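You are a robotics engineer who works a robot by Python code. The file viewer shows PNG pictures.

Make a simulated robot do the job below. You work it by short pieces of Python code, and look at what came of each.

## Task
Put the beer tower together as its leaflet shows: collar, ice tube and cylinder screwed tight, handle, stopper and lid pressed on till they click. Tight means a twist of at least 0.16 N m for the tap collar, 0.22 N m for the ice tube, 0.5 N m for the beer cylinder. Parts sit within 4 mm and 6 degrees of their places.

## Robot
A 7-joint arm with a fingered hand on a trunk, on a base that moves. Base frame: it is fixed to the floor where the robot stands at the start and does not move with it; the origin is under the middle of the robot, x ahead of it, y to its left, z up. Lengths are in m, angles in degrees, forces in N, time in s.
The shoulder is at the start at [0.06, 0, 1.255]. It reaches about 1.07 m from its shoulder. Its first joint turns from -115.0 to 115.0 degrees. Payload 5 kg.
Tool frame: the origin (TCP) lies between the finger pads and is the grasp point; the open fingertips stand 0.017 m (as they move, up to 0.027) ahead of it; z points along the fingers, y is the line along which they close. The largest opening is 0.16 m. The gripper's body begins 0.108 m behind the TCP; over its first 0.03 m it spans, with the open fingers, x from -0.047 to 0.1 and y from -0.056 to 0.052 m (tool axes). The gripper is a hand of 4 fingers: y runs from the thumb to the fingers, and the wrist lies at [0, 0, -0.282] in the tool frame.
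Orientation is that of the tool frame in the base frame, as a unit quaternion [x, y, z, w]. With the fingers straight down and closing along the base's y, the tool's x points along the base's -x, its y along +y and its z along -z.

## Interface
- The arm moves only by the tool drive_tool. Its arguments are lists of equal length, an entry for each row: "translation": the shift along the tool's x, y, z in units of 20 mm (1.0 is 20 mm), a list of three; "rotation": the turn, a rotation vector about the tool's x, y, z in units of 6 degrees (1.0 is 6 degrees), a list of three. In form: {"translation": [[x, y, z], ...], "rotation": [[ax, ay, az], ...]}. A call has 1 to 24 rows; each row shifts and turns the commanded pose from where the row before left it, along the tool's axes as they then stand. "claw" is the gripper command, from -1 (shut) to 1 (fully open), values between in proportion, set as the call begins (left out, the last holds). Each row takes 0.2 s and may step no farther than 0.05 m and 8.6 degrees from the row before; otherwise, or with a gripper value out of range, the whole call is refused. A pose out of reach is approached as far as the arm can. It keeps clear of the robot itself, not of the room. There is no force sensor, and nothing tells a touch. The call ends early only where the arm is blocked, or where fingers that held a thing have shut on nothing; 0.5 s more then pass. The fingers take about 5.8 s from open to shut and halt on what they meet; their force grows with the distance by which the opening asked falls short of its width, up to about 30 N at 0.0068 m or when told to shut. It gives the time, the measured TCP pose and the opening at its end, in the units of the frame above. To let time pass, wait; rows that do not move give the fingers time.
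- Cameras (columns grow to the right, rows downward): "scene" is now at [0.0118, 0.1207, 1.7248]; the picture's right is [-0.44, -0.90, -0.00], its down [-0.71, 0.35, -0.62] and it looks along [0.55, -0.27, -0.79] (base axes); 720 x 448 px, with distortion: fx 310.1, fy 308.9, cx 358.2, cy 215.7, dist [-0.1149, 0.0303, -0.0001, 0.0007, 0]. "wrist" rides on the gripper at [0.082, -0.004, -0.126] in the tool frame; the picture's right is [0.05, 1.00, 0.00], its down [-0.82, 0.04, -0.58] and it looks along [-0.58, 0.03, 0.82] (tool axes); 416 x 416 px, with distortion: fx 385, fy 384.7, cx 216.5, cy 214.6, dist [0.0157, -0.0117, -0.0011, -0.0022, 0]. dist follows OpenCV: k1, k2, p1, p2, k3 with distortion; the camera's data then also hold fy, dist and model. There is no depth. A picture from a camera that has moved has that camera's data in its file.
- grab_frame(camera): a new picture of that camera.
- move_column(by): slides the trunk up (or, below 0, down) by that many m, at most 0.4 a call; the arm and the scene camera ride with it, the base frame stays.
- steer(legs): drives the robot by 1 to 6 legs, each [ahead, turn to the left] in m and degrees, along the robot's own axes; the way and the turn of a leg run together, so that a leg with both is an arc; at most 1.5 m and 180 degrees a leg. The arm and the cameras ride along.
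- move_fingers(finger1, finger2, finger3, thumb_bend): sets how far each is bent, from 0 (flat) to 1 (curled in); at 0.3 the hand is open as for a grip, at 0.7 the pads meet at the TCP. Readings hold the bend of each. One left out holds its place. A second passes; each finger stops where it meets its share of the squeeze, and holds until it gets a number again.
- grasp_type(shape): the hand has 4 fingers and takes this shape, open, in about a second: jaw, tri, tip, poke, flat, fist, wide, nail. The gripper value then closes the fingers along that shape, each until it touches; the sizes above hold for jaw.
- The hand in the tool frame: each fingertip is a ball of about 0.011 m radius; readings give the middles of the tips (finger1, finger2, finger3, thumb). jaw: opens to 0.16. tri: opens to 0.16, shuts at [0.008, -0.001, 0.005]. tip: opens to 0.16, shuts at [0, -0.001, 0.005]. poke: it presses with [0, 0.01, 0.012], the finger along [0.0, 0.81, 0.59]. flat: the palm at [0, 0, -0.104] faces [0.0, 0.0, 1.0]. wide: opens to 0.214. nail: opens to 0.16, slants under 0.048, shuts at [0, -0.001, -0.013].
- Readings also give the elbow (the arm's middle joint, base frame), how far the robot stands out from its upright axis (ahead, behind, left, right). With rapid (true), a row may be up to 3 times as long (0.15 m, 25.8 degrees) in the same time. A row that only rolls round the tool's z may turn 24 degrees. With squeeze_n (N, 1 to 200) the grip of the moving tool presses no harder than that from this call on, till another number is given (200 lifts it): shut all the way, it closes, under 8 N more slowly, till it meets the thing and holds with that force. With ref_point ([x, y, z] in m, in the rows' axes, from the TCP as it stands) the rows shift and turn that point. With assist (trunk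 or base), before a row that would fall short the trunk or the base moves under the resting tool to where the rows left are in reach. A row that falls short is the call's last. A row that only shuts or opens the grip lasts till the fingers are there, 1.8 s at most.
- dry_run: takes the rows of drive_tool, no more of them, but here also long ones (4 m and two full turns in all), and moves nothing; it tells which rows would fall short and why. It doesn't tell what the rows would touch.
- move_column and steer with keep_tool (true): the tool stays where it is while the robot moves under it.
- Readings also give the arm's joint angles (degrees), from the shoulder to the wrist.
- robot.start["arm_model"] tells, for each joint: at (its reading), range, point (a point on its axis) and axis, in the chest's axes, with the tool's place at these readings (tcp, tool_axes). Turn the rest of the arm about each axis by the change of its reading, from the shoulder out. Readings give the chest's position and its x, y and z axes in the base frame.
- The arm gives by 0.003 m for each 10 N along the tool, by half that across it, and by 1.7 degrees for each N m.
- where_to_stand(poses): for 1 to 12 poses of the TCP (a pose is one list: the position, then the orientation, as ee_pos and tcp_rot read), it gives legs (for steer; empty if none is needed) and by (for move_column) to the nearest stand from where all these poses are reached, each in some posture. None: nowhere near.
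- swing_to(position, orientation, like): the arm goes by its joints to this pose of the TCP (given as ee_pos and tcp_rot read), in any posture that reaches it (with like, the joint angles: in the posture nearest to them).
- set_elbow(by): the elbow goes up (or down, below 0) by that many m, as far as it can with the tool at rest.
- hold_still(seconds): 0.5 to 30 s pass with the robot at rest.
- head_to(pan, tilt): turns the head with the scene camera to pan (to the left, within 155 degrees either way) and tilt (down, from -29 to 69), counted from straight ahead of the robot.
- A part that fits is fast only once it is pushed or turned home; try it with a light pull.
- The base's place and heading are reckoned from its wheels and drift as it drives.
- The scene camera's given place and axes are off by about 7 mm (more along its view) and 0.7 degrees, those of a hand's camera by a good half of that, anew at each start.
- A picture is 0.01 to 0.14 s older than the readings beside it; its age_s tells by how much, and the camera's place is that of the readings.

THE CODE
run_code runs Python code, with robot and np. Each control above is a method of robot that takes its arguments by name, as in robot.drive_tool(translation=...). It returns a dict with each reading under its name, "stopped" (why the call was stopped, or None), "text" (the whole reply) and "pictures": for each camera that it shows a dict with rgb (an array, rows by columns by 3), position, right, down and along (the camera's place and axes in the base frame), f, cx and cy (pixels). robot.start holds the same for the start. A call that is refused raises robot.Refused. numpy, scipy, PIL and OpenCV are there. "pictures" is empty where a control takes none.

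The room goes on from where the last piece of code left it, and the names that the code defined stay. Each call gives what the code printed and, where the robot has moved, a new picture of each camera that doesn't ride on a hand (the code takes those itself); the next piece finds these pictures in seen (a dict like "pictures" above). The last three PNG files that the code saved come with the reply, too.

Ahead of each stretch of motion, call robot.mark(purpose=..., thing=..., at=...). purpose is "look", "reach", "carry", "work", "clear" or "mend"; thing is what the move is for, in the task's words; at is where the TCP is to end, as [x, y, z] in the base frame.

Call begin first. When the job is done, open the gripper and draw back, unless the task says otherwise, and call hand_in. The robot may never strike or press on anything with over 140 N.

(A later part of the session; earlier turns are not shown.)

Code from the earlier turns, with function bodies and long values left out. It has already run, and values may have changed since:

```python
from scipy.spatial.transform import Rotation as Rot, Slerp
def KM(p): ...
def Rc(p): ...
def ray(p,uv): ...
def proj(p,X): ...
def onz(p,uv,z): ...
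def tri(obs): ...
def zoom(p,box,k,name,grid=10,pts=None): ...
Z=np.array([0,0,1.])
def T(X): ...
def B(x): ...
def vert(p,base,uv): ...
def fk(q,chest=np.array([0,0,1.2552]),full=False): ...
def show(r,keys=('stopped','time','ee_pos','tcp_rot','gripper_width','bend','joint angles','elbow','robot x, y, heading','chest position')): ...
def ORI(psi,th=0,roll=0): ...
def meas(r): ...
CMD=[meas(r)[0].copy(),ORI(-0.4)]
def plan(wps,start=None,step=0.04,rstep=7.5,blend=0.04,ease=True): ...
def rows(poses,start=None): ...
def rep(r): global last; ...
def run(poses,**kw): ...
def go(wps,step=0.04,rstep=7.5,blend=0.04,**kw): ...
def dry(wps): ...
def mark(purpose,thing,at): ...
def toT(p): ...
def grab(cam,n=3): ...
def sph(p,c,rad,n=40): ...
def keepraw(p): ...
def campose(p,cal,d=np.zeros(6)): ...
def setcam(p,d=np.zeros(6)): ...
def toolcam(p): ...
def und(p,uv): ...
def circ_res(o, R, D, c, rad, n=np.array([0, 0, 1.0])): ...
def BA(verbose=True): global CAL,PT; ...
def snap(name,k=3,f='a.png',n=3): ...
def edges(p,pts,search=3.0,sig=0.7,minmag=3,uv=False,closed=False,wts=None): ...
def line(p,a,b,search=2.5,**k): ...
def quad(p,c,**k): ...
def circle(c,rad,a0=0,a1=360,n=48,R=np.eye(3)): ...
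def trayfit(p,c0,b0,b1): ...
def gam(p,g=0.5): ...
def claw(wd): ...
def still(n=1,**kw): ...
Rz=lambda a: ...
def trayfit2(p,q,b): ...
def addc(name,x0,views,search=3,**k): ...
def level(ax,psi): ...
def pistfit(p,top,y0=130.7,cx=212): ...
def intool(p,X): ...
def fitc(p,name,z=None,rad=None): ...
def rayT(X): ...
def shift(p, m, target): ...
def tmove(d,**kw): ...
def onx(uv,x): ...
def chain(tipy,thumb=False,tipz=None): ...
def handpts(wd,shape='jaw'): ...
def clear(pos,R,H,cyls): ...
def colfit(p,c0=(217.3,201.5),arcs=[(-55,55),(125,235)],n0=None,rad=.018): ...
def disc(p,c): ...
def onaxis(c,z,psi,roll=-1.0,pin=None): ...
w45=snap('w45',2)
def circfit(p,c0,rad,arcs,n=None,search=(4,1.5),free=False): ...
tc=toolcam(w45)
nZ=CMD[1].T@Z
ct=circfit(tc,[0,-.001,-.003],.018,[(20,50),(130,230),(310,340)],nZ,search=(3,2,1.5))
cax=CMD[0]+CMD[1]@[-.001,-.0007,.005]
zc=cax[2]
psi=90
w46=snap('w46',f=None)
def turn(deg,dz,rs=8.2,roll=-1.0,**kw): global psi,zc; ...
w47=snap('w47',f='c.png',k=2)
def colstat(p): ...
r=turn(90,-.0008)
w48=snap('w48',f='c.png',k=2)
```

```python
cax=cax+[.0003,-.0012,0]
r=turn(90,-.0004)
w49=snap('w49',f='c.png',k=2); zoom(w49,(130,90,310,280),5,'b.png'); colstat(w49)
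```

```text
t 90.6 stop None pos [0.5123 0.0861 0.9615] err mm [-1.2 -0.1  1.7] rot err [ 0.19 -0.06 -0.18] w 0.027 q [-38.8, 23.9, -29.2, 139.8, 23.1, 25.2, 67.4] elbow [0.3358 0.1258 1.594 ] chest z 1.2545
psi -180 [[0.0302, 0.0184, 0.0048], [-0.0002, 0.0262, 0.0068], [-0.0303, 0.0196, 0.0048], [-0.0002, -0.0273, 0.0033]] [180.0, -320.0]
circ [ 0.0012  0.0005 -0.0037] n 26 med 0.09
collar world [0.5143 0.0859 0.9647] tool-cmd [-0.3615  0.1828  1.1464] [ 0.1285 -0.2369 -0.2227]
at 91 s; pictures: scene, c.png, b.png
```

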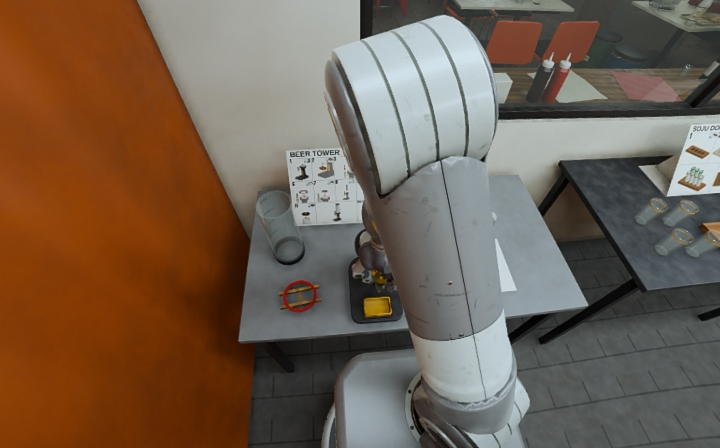

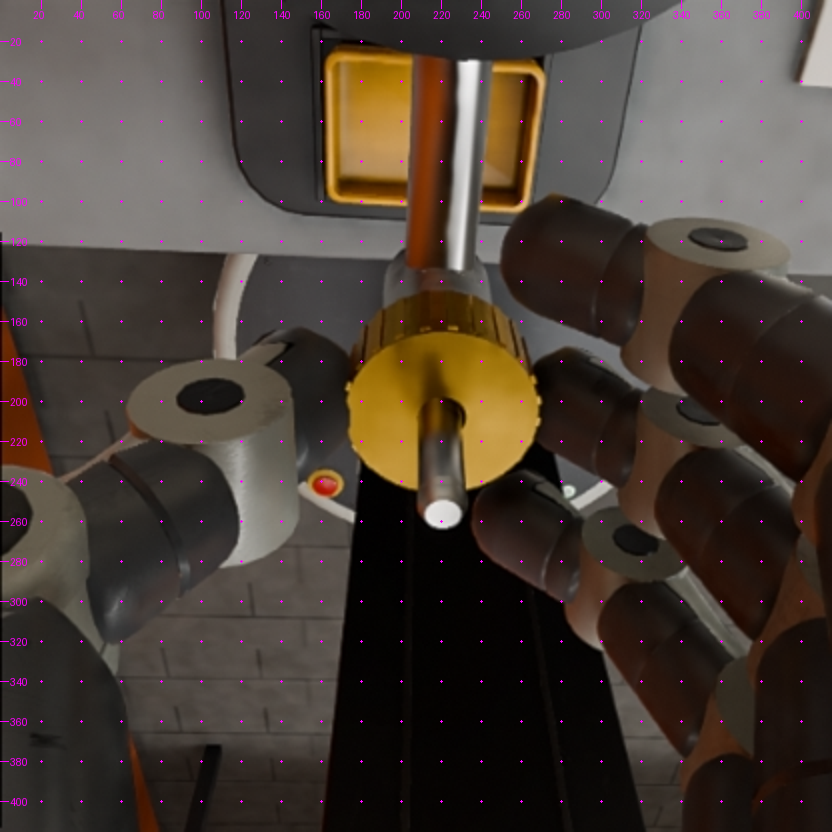

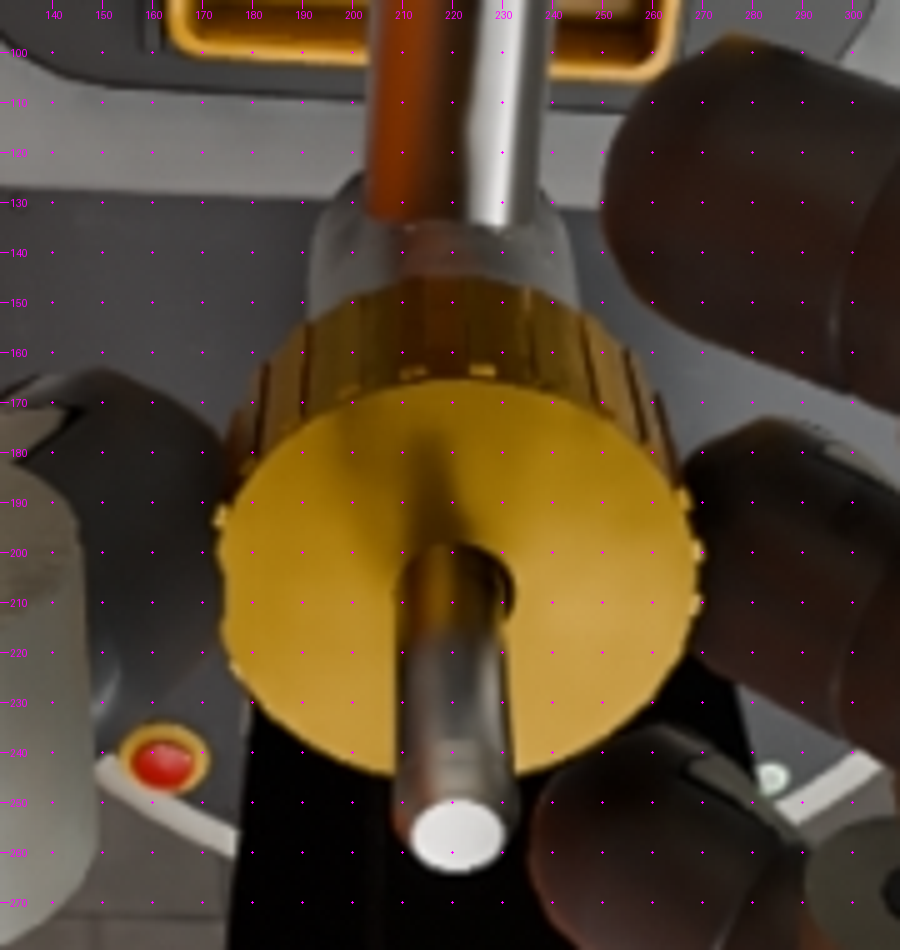

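```python
PIN=np.array([.0005,.0006,.005])
r=turn(52,-.0001)
w50=snap('w50',f='c.png',k=2); zoom(w50,(130,90,310,280),5,'b.png'); colstat(w50)
```

```text
t 92.4 stop None pos [0.5125 0.0866 0.961 ] err mm [-1.2  0.3  1.3] rot err [ 0.05  0.29 -0.18] w 0.0271 q [-50.3, 28.4, -42.5, 138.9, 35.4, 31.6, 104.8] elbow [0.3304 0.17   1.5821] chest z 1.2545
psi -232 [[0.0291, 0.0205, 0.0043], [-0.0002, 0.0262, 0.0068], [-0.0306, 0.0198, 0.0053], [0.0004, -0.0277, 0.004]] [130.0, -360.0]
circ [ 0.0009  0.0004 -0.0037] n 26 med 0.14
collar world [0.5143 0.0861 0.9645] tool-cmd [0.2946 0.6879 1.0776] [ 0.0137  0.1694 -0.2136]
at 92 s; pictures: scene, c.png, b.png
```

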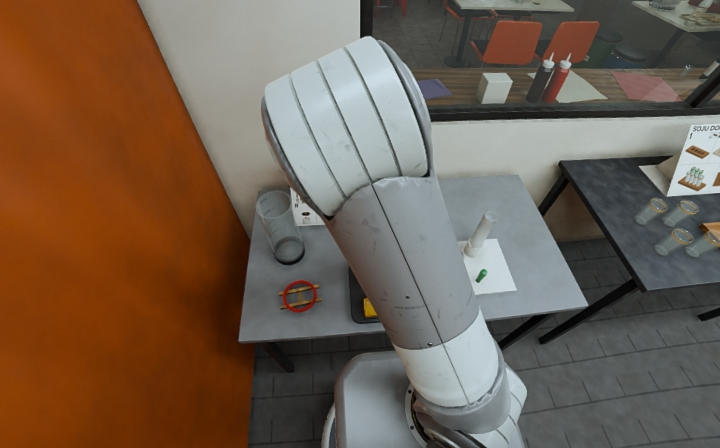

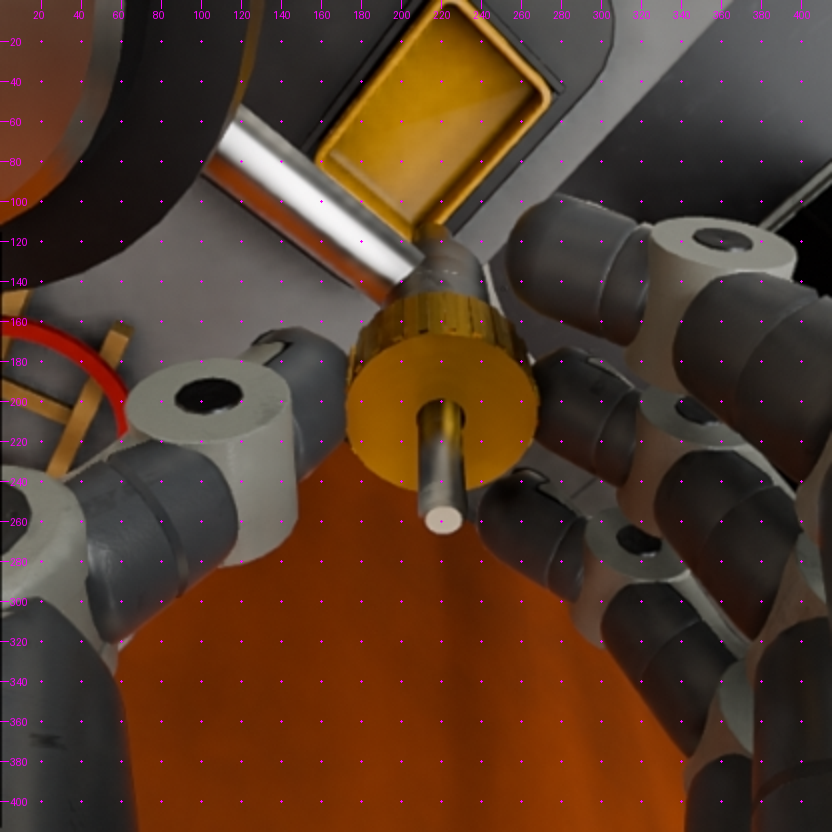

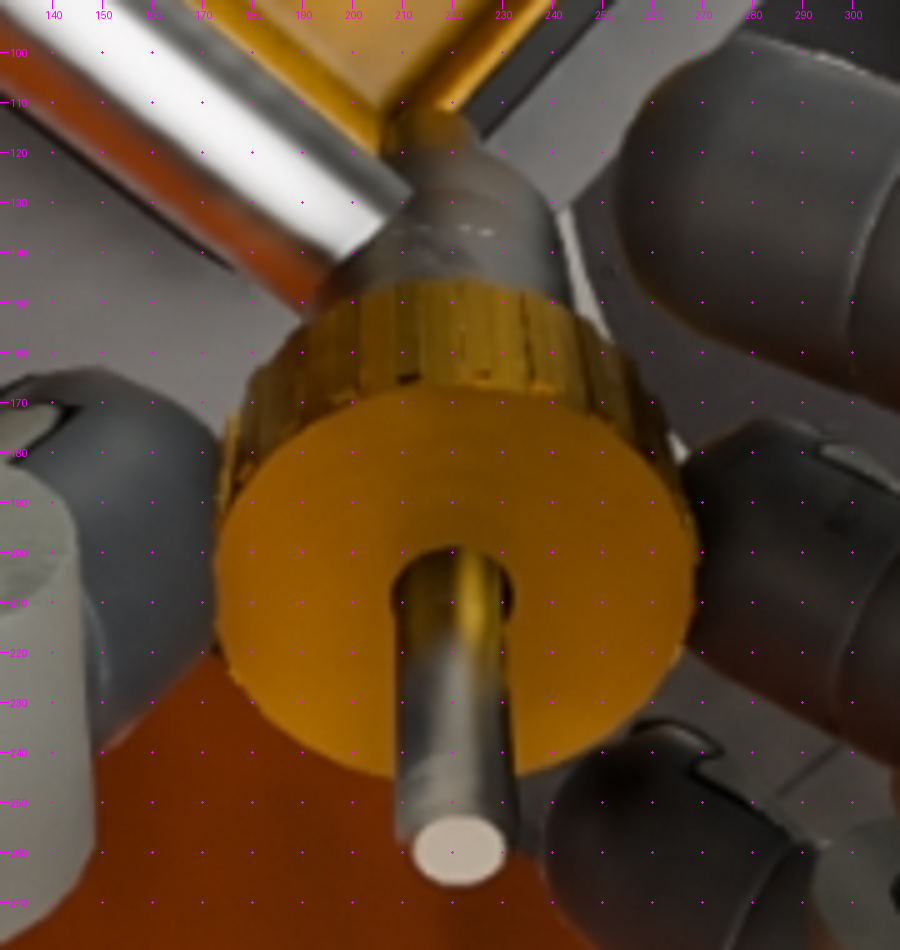

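```python
r=turn(52,-.0002)
w51=snap('w51',f=None); zoom(w51,(130,90,310,280),5,'b.png'); colstat(w51)
```

```text
t 94.2 stop None pos [0.5151 0.0866 0.9614] err mm [0.8 0.7 1.9] rot err [-0.01  0.03 -0.07] w 0.027 q [-60.2, 34.8, -54.7, 138.9, 46.7, 39.8, 142.1] elbow [0.325  0.2162 1.5606] chest z 1.2545
psi -284 [[0.0291, 0.0205, 0.0043], [-0.0002, 0.0262, 0.0068], [-0.0306, 0.0198, 0.0053], [0.0004, -0.0277, 0.004]] [80.0, -360.0]
circ [ 0.001   0.0005 -0.0043] n 25 med 0.26
collar world [0.5138 0.085  0.9656] tool-cmd [0.146  0.0288 1.8054] [ 0.0295  0.1482 -0.0151]
at 94 s; pictures: scene, b.png
```

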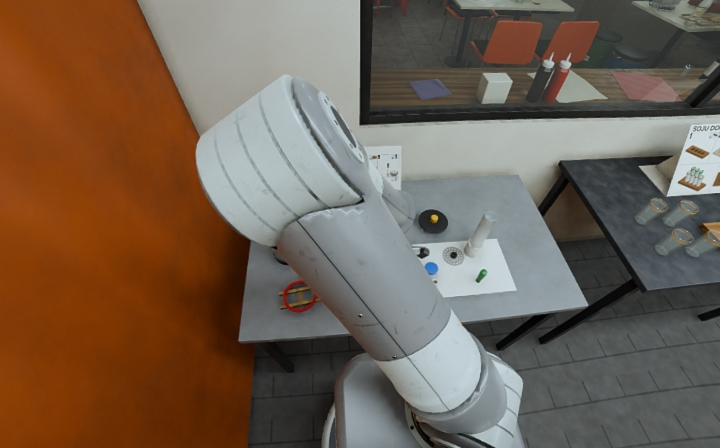

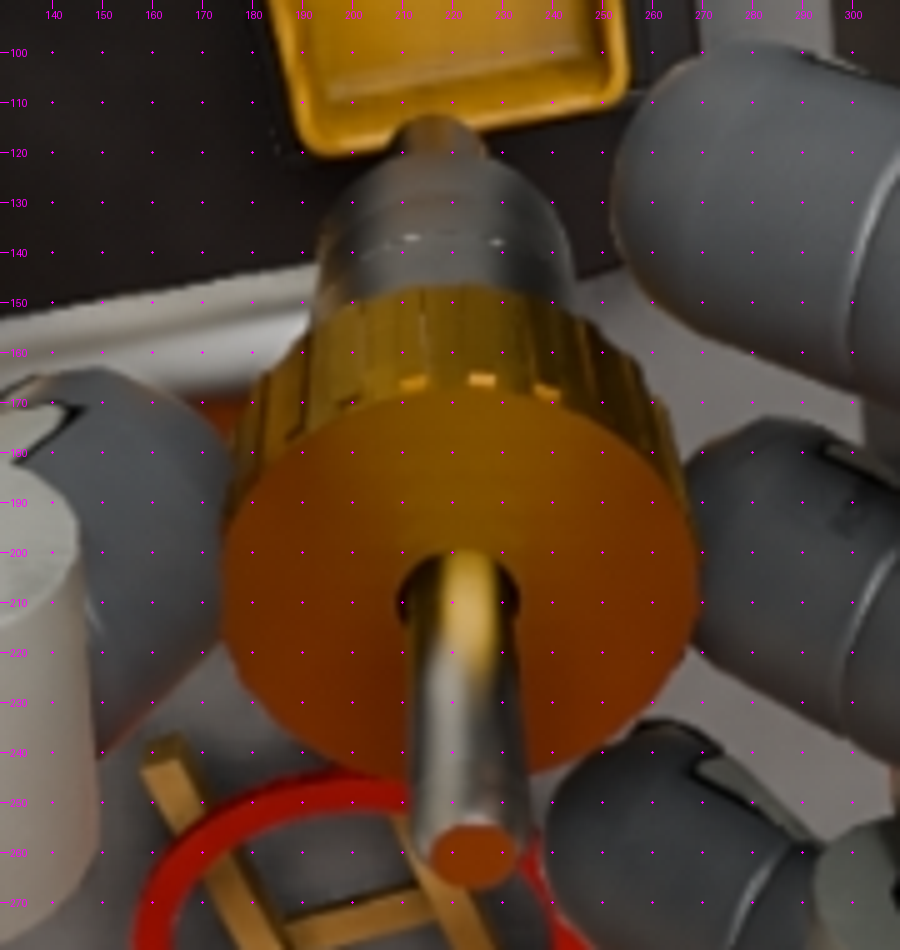

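```python
r=turn(52,-.0002)
w52=snap('w52',f=None); zoom(w52,(130,90,310,280),5,'b.png'); colstat(w52)
```

```text
t 96.0 stop None pos [0.5149 0.0846 0.9607] err mm [ 0.6 -0.5  1.4] rot err [ 0.13  0.07 -0.15] w 0.0271 q [-73.7, 54.7, -72.8, 139.4, 58.9, 64.0, 172.8] elbow [0.3063 0.3262 1.4709] chest z 1.2547
psi -336 [[0.0291, 0.0205, 0.0043], [-0.0004, 0.0271, 0.0065], [-0.0306, 0.0198, 0.0053], [-0.0007, -0.0261, 0.0039]] [30.0, -360.0]
circ [ 0.0001  0.0015 -0.0032] n 26 med 0.16
collar world [0.5145 0.0856 0.9642] tool-cmd [ 0.9594 -0.7057  1.6233] [ 0.1121  0.2    -0.0838]
at 96 s; pictures: scene, b.png
```

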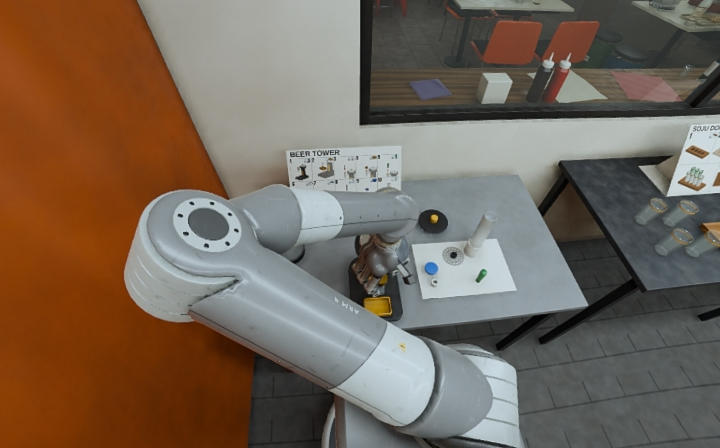

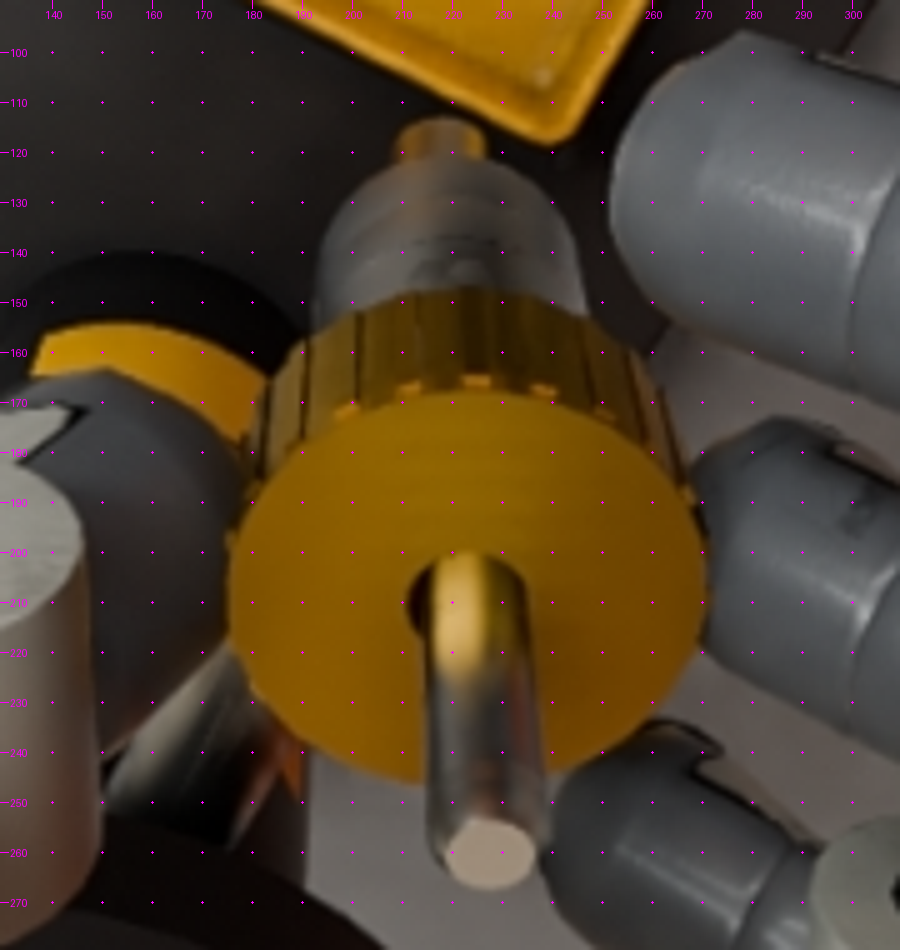

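```python
zc+=.001; PIN=np.array([0,-.0007,.005]); cax=np.array([.514,.0858,0])
r=run([onaxis(cax,zc,psi)]*3,claw=claw(.048))
r=turn(-300,-.001,rs=20,rapid=True)
w53=snap('w53',f=None); zoom(w53,(130,90,310,280),5,'a.png'); colstat(w53)
```

```text
t 97.1 stop None pos [0.5143 0.086  0.9618] err mm [ 0.6 -0.3  1.5] rot err [0.13 0.07 0.08] w 0.0455 q [-74.2, 55.3, -73.3, 139.3, 58.8, 64.8, 172.4] elbow [0.3031 0.3281 1.4662] chest z 1.2548
t 100.5 stop None pos [0.5145 0.0864 0.958 ] err mm [ 0.1  0.1 -1.3] rot err [-0.08 -0.18  0.17] w 0.0469 q [-14.3, 21.2, -4.6, 140.2, 2.1, 20.7, -56.8] elbow [0.3492 0.066  1.5999] chest z 1.2546
psi -36 [[0.0295, 0.0334, 0.0068], [0.0005, 0.0342, 0.006], [-0.0294, 0.034, 0.0065], [-0.0003, -0.0367, 0.0037]] [330.0, -170.0]
circ [ 0.0013 -0.0005 -0.0037] n 25 med 0.16
collar world [0.5143 0.0843 0.9631] tool-cmd [ 1.363  -2.343   0.0862] [-0.1196 -0.0982  0.3351]
at 100 s; pictures: scene, a.png
```

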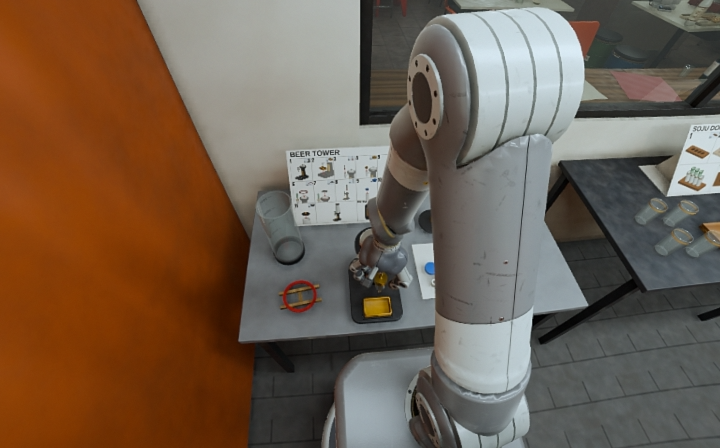

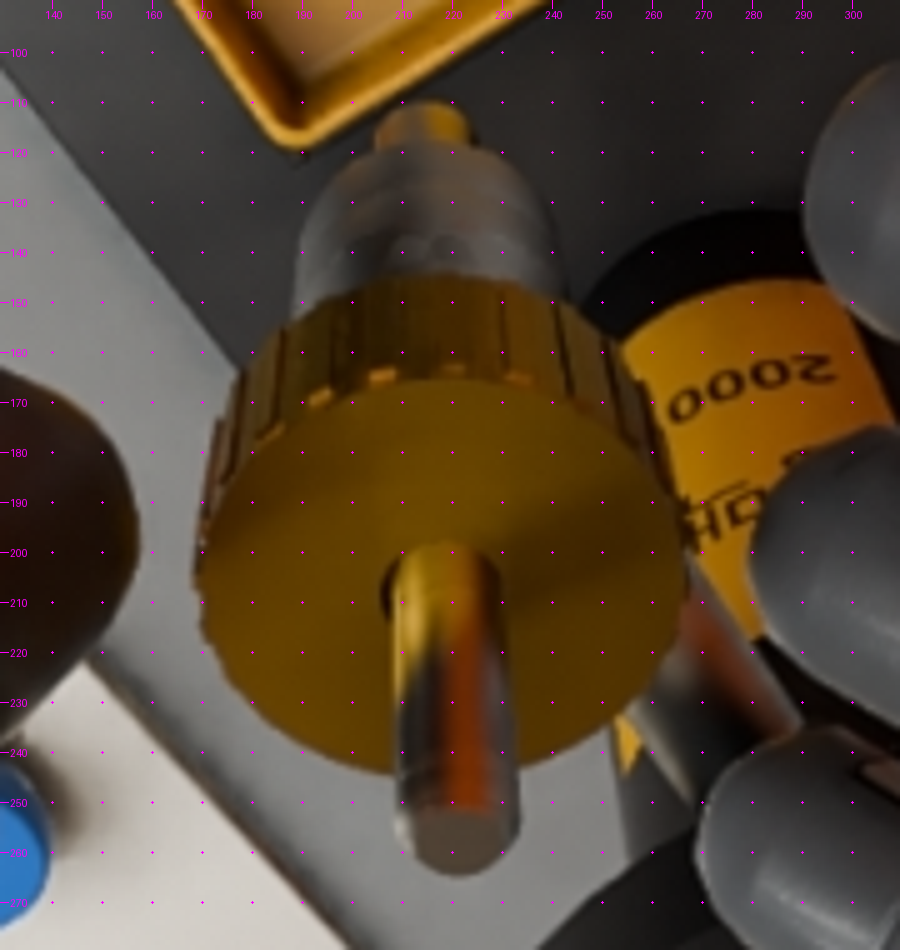

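```python
cax=cax+CMD[1]@[.0006,0,0]; PIN=np.array([0,.0006,.005])
r=run([onaxis(cax,zc,psi)]*4,claw=claw(.026),squeeze_n=15)
w54=snap('w54',f=None); zoom(w54,(130,90,310,280),5,'a.png'); colstat(w54)
r=turn(52,-.0008)
w55=snap('w55',f=None); zoom(w55,(130,90,310,280),5,'b.png'); colstat(w55)
```

```text
t 101.7 stop None pos [0.5141 0.083  0.9588] err mm [ 1.  -2.6 -0.5] rot err [-0.06 -0.06 -0.34] w 0.0304 q [-14.1, 21.2, -4.7, 140.5, 2.4, 20.6, -56.7] elbow [0.3484 0.0649 1.6008] chest z 1.2546
circ [ 0.001   0.0018 -0.0043] n 25 med 0.09
collar world [0.5149 0.0857 0.9639] tool-cmd [ 1.622  -1.8438  0.2697] [-0.0144 -0.0493 -0.3166]
t 103.6 stop None pos [0.5109 0.0856 0.9603] err mm [-2.  -0.5  1.8] rot err [0.15 0.21 0.  ] w 0.0272 q [-27.3, 22.1, -17.8, 140.6, 15.6, 21.6, -17.2] elbow [0.3421 0.0955 1.5985] chest z 1.2545
psi -88 [[0.03, 0.0191, 0.0055], [-0.0009, 0.0278, 0.0062], [-0.0296, 0.0195, 0.0051], [0.0002, -0.0255, 0.0037]] [270.0, -220.0]
circ [ 0.0011  0.0022 -0.005 ] n 26 med 0.1
collar world [0.5144 0.0869 0.9634] tool-cmd [-0.5307 -0.3694 -0.1317] [0.2068 0.2256 0.0668]
at 104 s; pictures: scene, a.png, b.png
```

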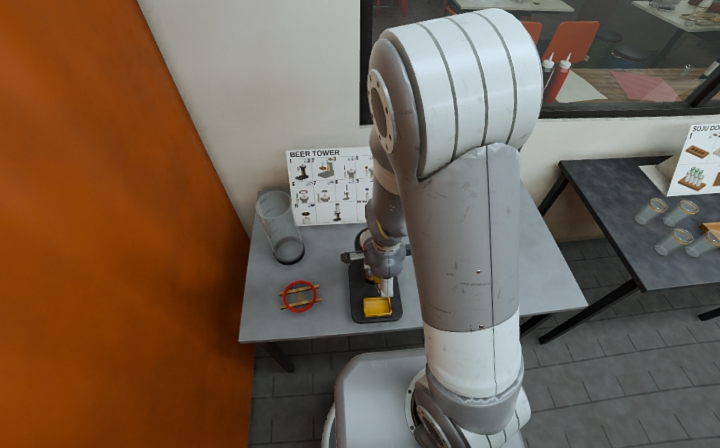

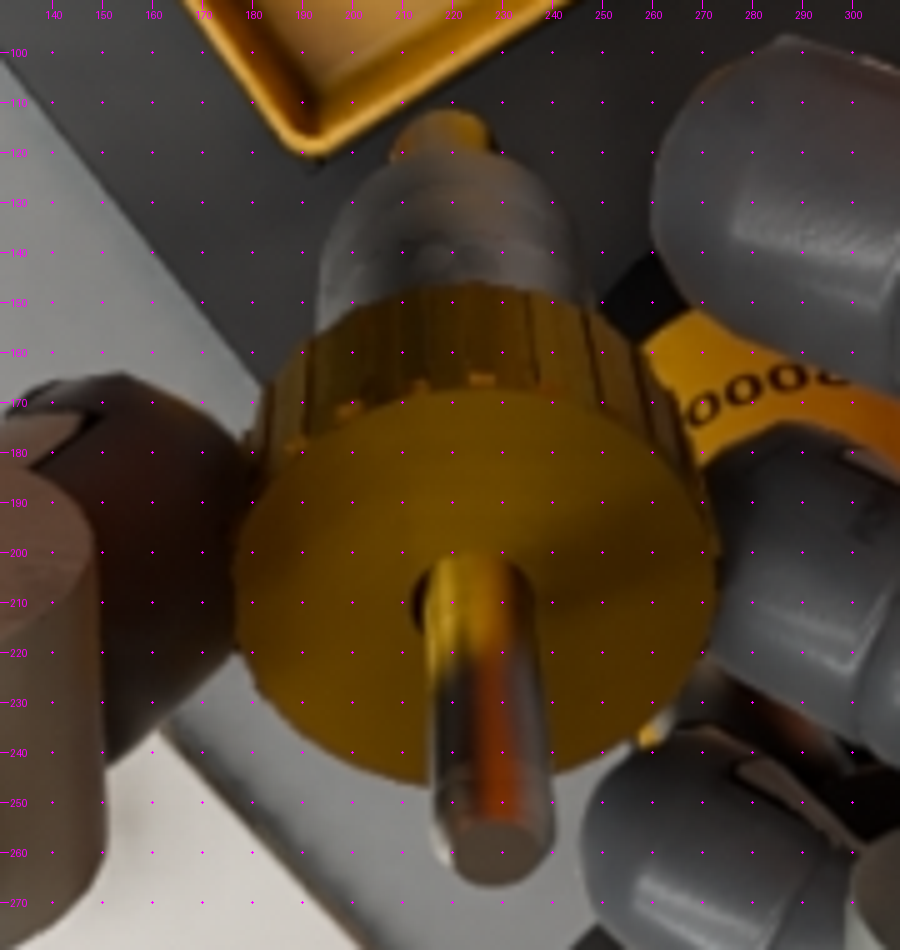

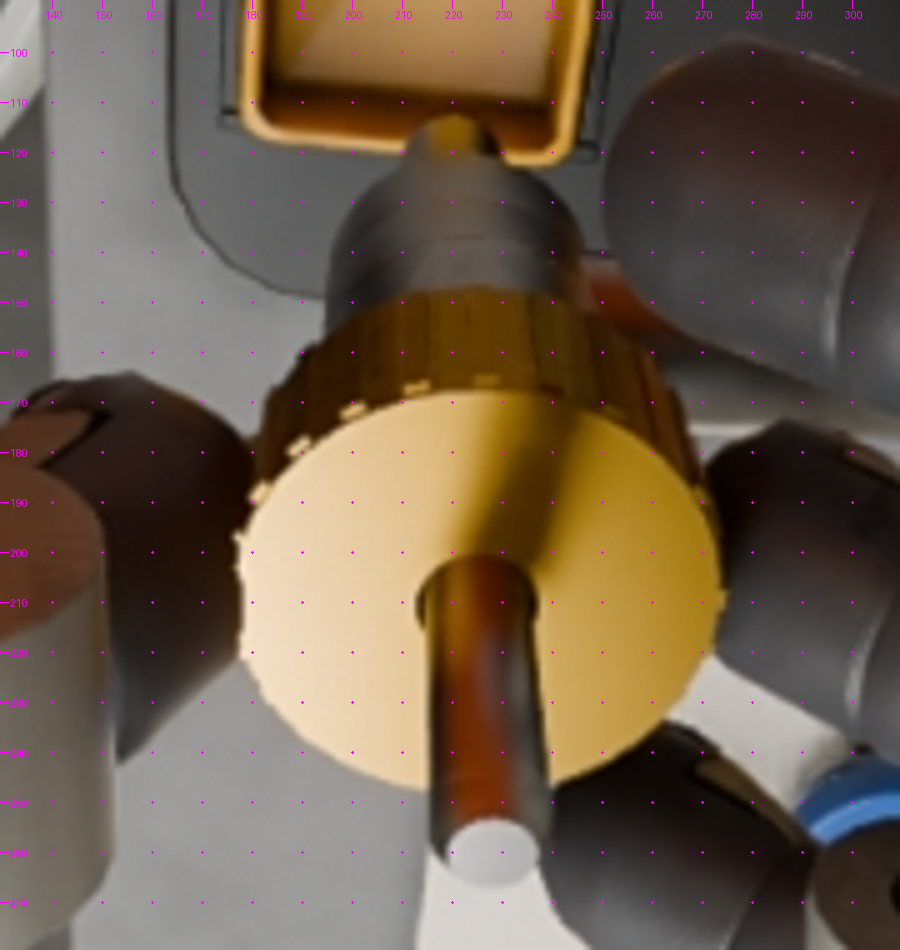

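```python
PIN=np.array([.0004,.0016,.005])
r=turn(52,-.0002)
w56=snap('w56',f=None); zoom(w56,(130,90,310,280),5,'b.png'); colstat(w56)
```

```text
t 105.4 stop None pos [0.5115 0.0874 0.9591] err mm [-0.6  0.2  0.8] rot err [-0.03  0.4  -0.06] w 0.0281 q [-42.2, 25.1, -33.0, 140.0, 28.7, 25.7, 21.8] elbow [0.3339 0.1387 1.588 ] chest z 1.2546
psi -140 [[0.0306, 0.0207, 0.0048], [-0.0009, 0.0278, 0.0062], [-0.0301, 0.0222, 0.0053], [-0.0001, -0.0268, 0.0042]] [220.0, -280.0]
circ [ 0.0011  0.0019 -0.0046] n 26 med 0.14
collar world [0.5139 0.085  0.9634] tool-cmd [-0.2745 -1.4212  0.5224] [ 0.0188  0.3153 -0.0091]
at 105 s; pictures: scene, b.png
```

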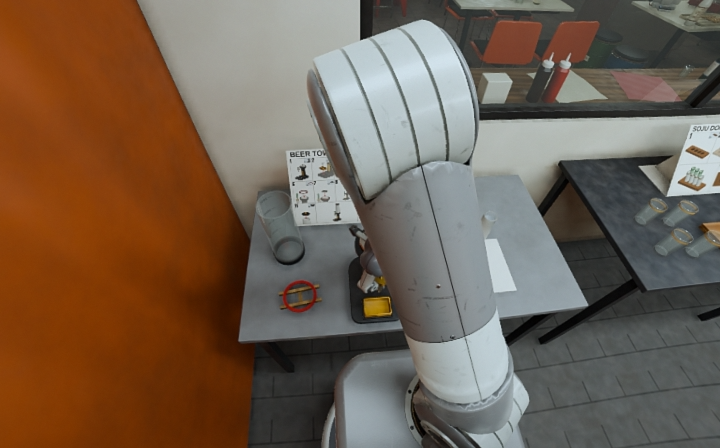

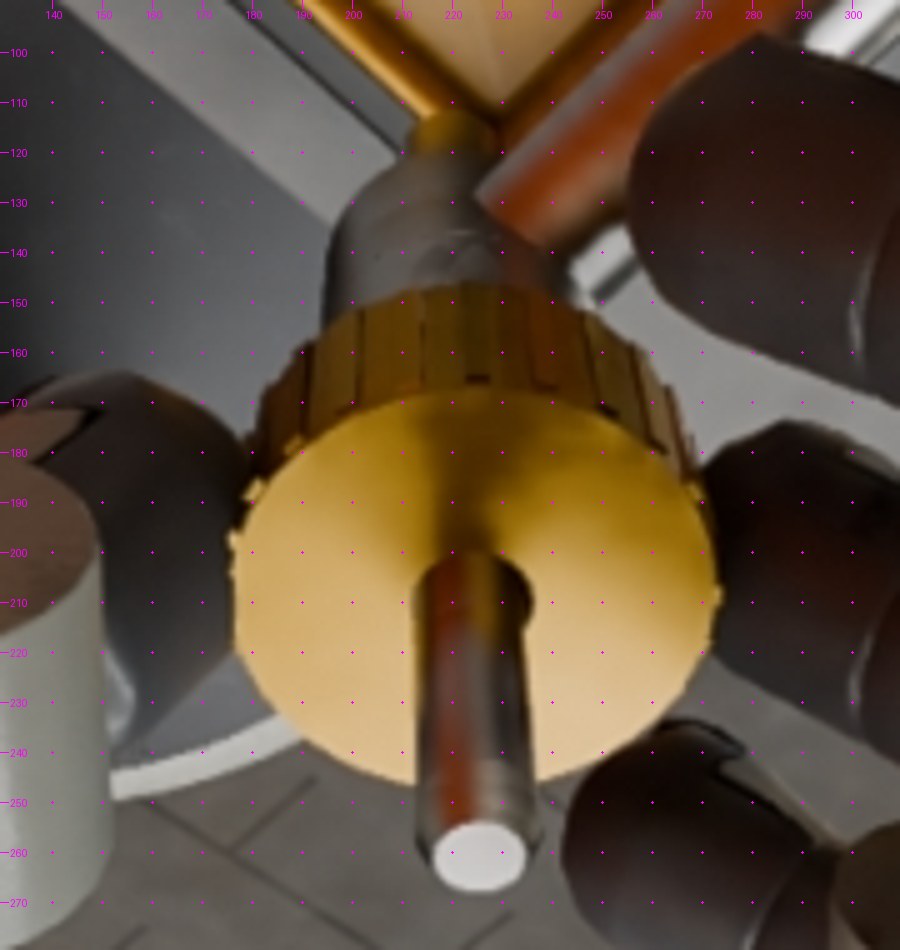

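```python
r=turn(67,-.0004)
w57=snap('w57',f=None); zoom(w57,(130,90,310,280),5,'b.png'); colstat(w57)
```

```text
t 107.6 stop None pos [0.5142 0.0893 0.9598] err mm [0.2 1.4 1.9] rot err [ 0.33  0.13 -0.06] w 0.0274 q [-57.6, 32.4, -50.3, 139.0, 43.6, 35.5, 70.9] elbow [0.3268 0.2041 1.5697] chest z 1.2547
psi -207 [[0.0305, 0.0221, 0.0064], [0.0001, 0.0267, 0.0061], [-0.0295, 0.023, 0.0057], [-0.0001, -0.0268, 0.0042]] [150.0, -340.0]
circ [ 0.0005  0.0019 -0.0043] n 26 med 0.14
collar world [0.5133 0.0853 0.9639] tool-cmd [-0.321  -0.6584  1.6555] [ 0.2361  0.0815 -0.0521]
at 108 s; pictures: scene, b.png
```

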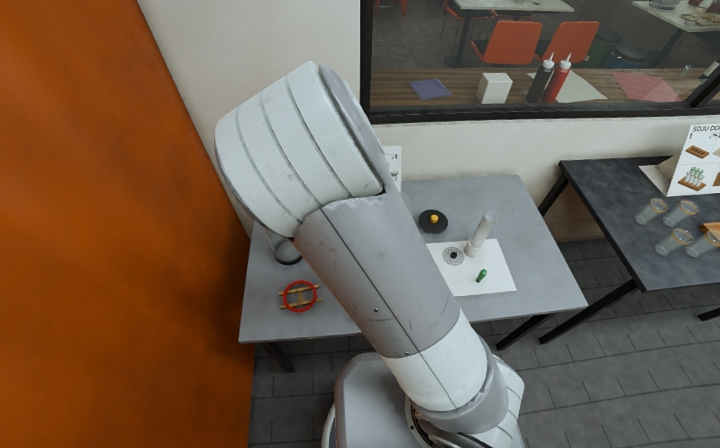

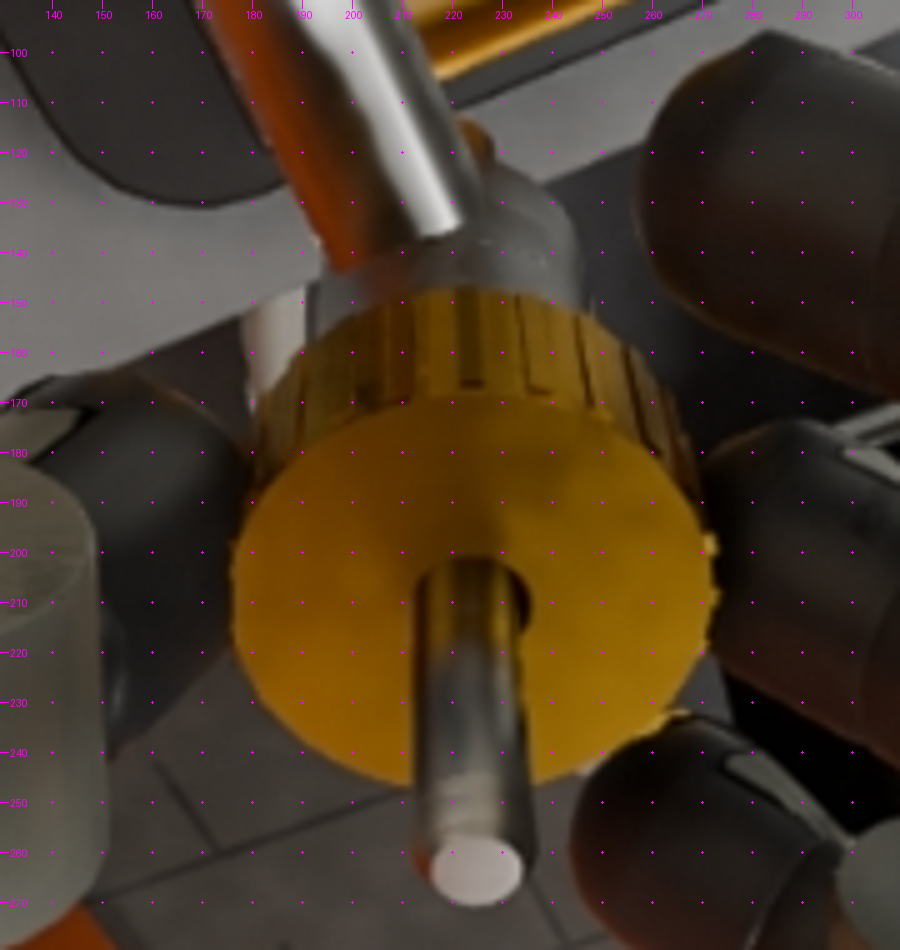

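```python
cax=cax+[0,-.0005,0]
r=turn(67,-.0002)
w58=snap('w58',f=None); zoom(w58,(130,90,310,280),5,'b.png'); colstat(w58)
```

```text
t 109.8 stop None pos [0.5153 0.0858 0.959 ] err mm [ 0.1 -0.1  1.3] rot err [ 0.26 -0.11 -0.18] w 0.0273 q [-68.2, 44.1, -64.5, 138.7, 54.4, 50.5, 121.0] elbow [0.318  0.275  1.5202] chest z 1.2552
psi -274 [[0.0296, 0.0207, 0.0057], [0.0001, 0.0279, 0.0071], [-0.0299, 0.0217, 0.0044], [-0.0001, -0.0268, 0.0042]] [90.0, -360.0]
circ [ 0.0001  0.0024 -0.0036] n 26 med 0.23
collar world [0.514  0.0857 0.9626] tool-cmd [ 1.1383 -0.3182  1.3706] [ 0.1773 -0.0705 -0.0416]
at 110 s; pictures: scene, b.png
```

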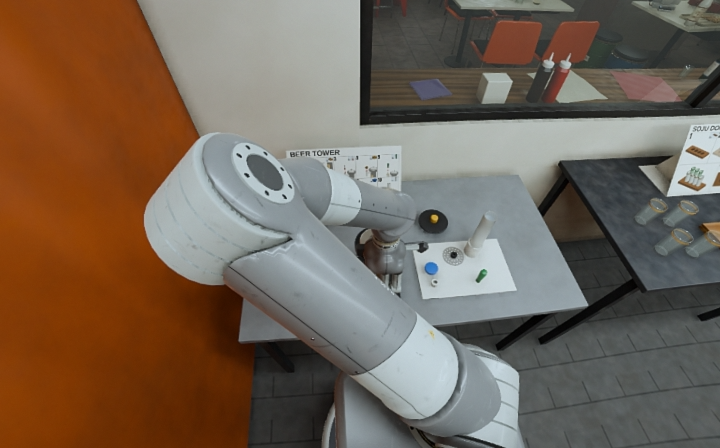

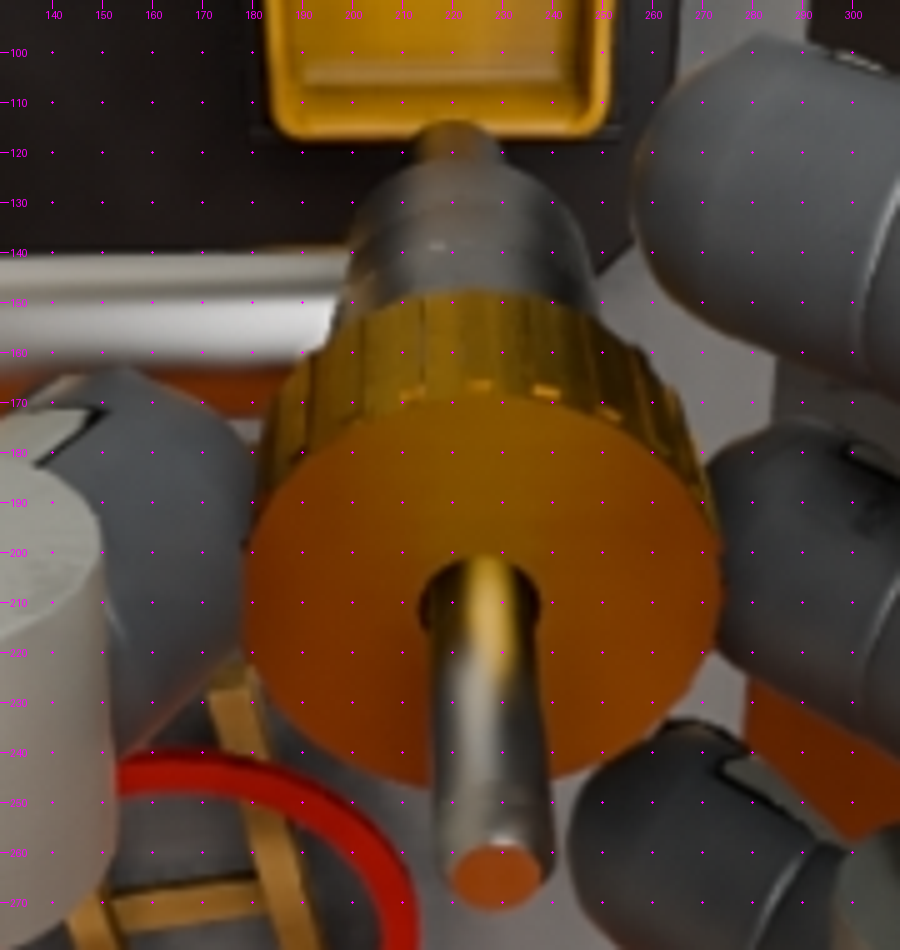

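```python
r=turn(52,-.0002)
w59=snap('w59',f=None); zoom(w59,(130,90,310,280),5,'b.png'); colstat(w59)
```

```text
t 111.6 stop None pos [0.5149 0.0845 0.9597] err mm [0.1 0.1 2.2] rot err [ 0.01  0.05 -0.05] w 0.0273 q [-73.2, 54.1, -72.0, 139.3, 59.1, 62.7, 163.1] elbow [0.3065 0.321  1.4701] chest z 1.2552
psi -326 [[0.0296, 0.0207, 0.0057], [0.0001, 0.0279, 0.0071], [-0.0299, 0.0217, 0.0044], [-0.0001, -0.0268, 0.0042]] [40.0, -360.0]
circ [ 0.0002  0.0027 -0.0037] n 26 med 0.18
collar world [0.5134 0.0847 0.9621] tool-cmd [ 0.2659 -1.8367  0.8335] [ 0.0233  0.0029 -0.06  ]
at 112 s; pictures: scene, b.png
```

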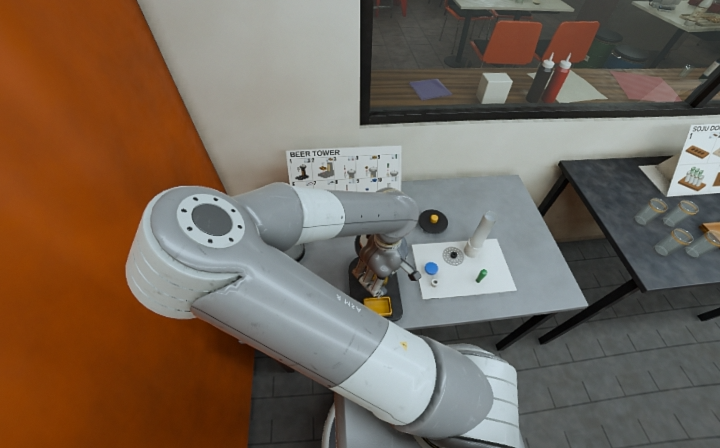

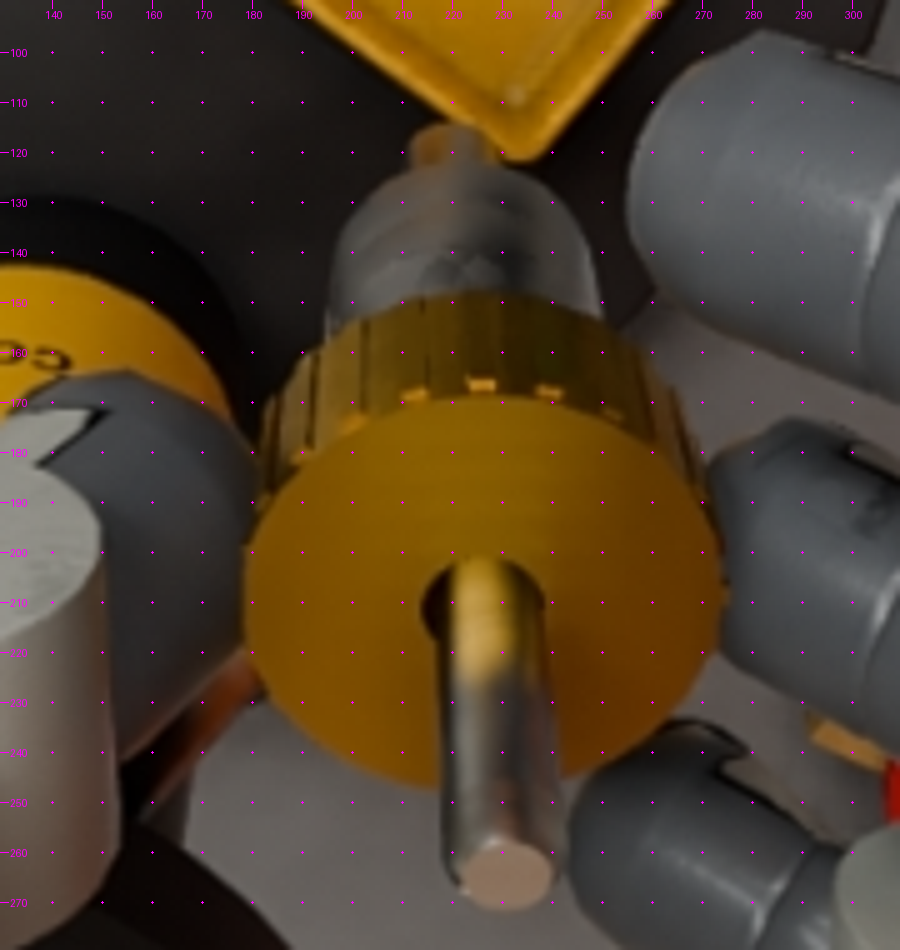

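```python
zc+=.0012; PIN=np.array([0,-.0007,.005]); cax=np.array([.5135,.0860,0])
r=run([onaxis(cax,zc,psi)]*3,claw=claw(.048))
r=turn(-300,-.0005,rs=20,rapid=True)
PIN=np.array([0,.001,.005])
r=run([onaxis(cax,zc,psi)]*4,claw=claw(.026),squeeze_n=15)
w60=snap('w60',f=None); zoom(w60,(130,90,310,280),5,'a.png'); colstat(w60)
r=turn(52,-.0008)
w61=snap('w61',f=None); zoom(w61,(130,90,310,280),5,'b.png'); colstat(w61)
```

```text
t 112.6 stop None pos [0.513  0.0854 0.9603] err mm [-0.2 -1.1  1.6] rot err [-0.03 -0.11  0.06] w 0.0482 q [-73.9, 53.9, -72.3, 139.6, 59.0, 62.6, 163.4] elbow [0.3028 0.3215 1.4723] chest z 1.2552
t 116.1 stop None pos [0.5138 0.0863 0.9611] err mm [-0.  -0.2  2.9] rot err [-0.1  -0.03  0.18] w 0.0489 q [-10.9, 21.1, -1.1, 140.2, -1.5, 21.0, -63.7] elbow [0.3465 0.0596 1.6017] chest z 1.2552
psi -26 [[0.0304, 0.0351, 0.0071], [-0.0004, 0.0345, 0.0062], [-0.0298, 0.034, 0.0065], [0.0001, -0.0367, 0.0038]] [340.0, -160.0]
t 117.3 stop None pos [0.514  0.0852 0.9608] err mm [0.9 0.2 2.6] rot err [-0.1   0.2   0.07] w 0.0321 q [-10.7, 21.1, -1.2, 140.3, -1.5, 21.0, -63.7] elbow [0.3499 0.0587 1.6028] chest z 1.2552
circ [ 0.0005  0.0014 -0.0027] n 26 med 0.26
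collar world [0.5141 0.0853 0.9629] tool-cmd [ 0.9431 -1.186   1.9921] [-0.0091  0.0885  0.0856]
t 119.2 stop None pos [0.5118 0.0853 0.9614] err mm [-0.6 -0.5  4. ] rot err [0.1  0.31 0.25] w 0.0284 q [-25.4, 21.7, -16.2, 140.7, 14.2, 21.4, -26.2] elbow [0.3442 0.0903 1.5971] chest z 1.2552
psi -78 [[0.0307, 0.0191, 0.0051], [0.0004, 0.0276, 0.0053], [-0.03, 0.019, 0.0043], [0.0006, -0.0263, 0.0028]] [280.0, -210.0]
circ [ 0.001   0.0021 -0.0026] n 26 med 0.14
collar world [0.5139 0.085  0.9626] tool-cmd [-0.3293 -2.1678  2.6215] [0.2295 0.1696 0.156 ]
at 119 s; pictures: scene, a.png, b.png
```

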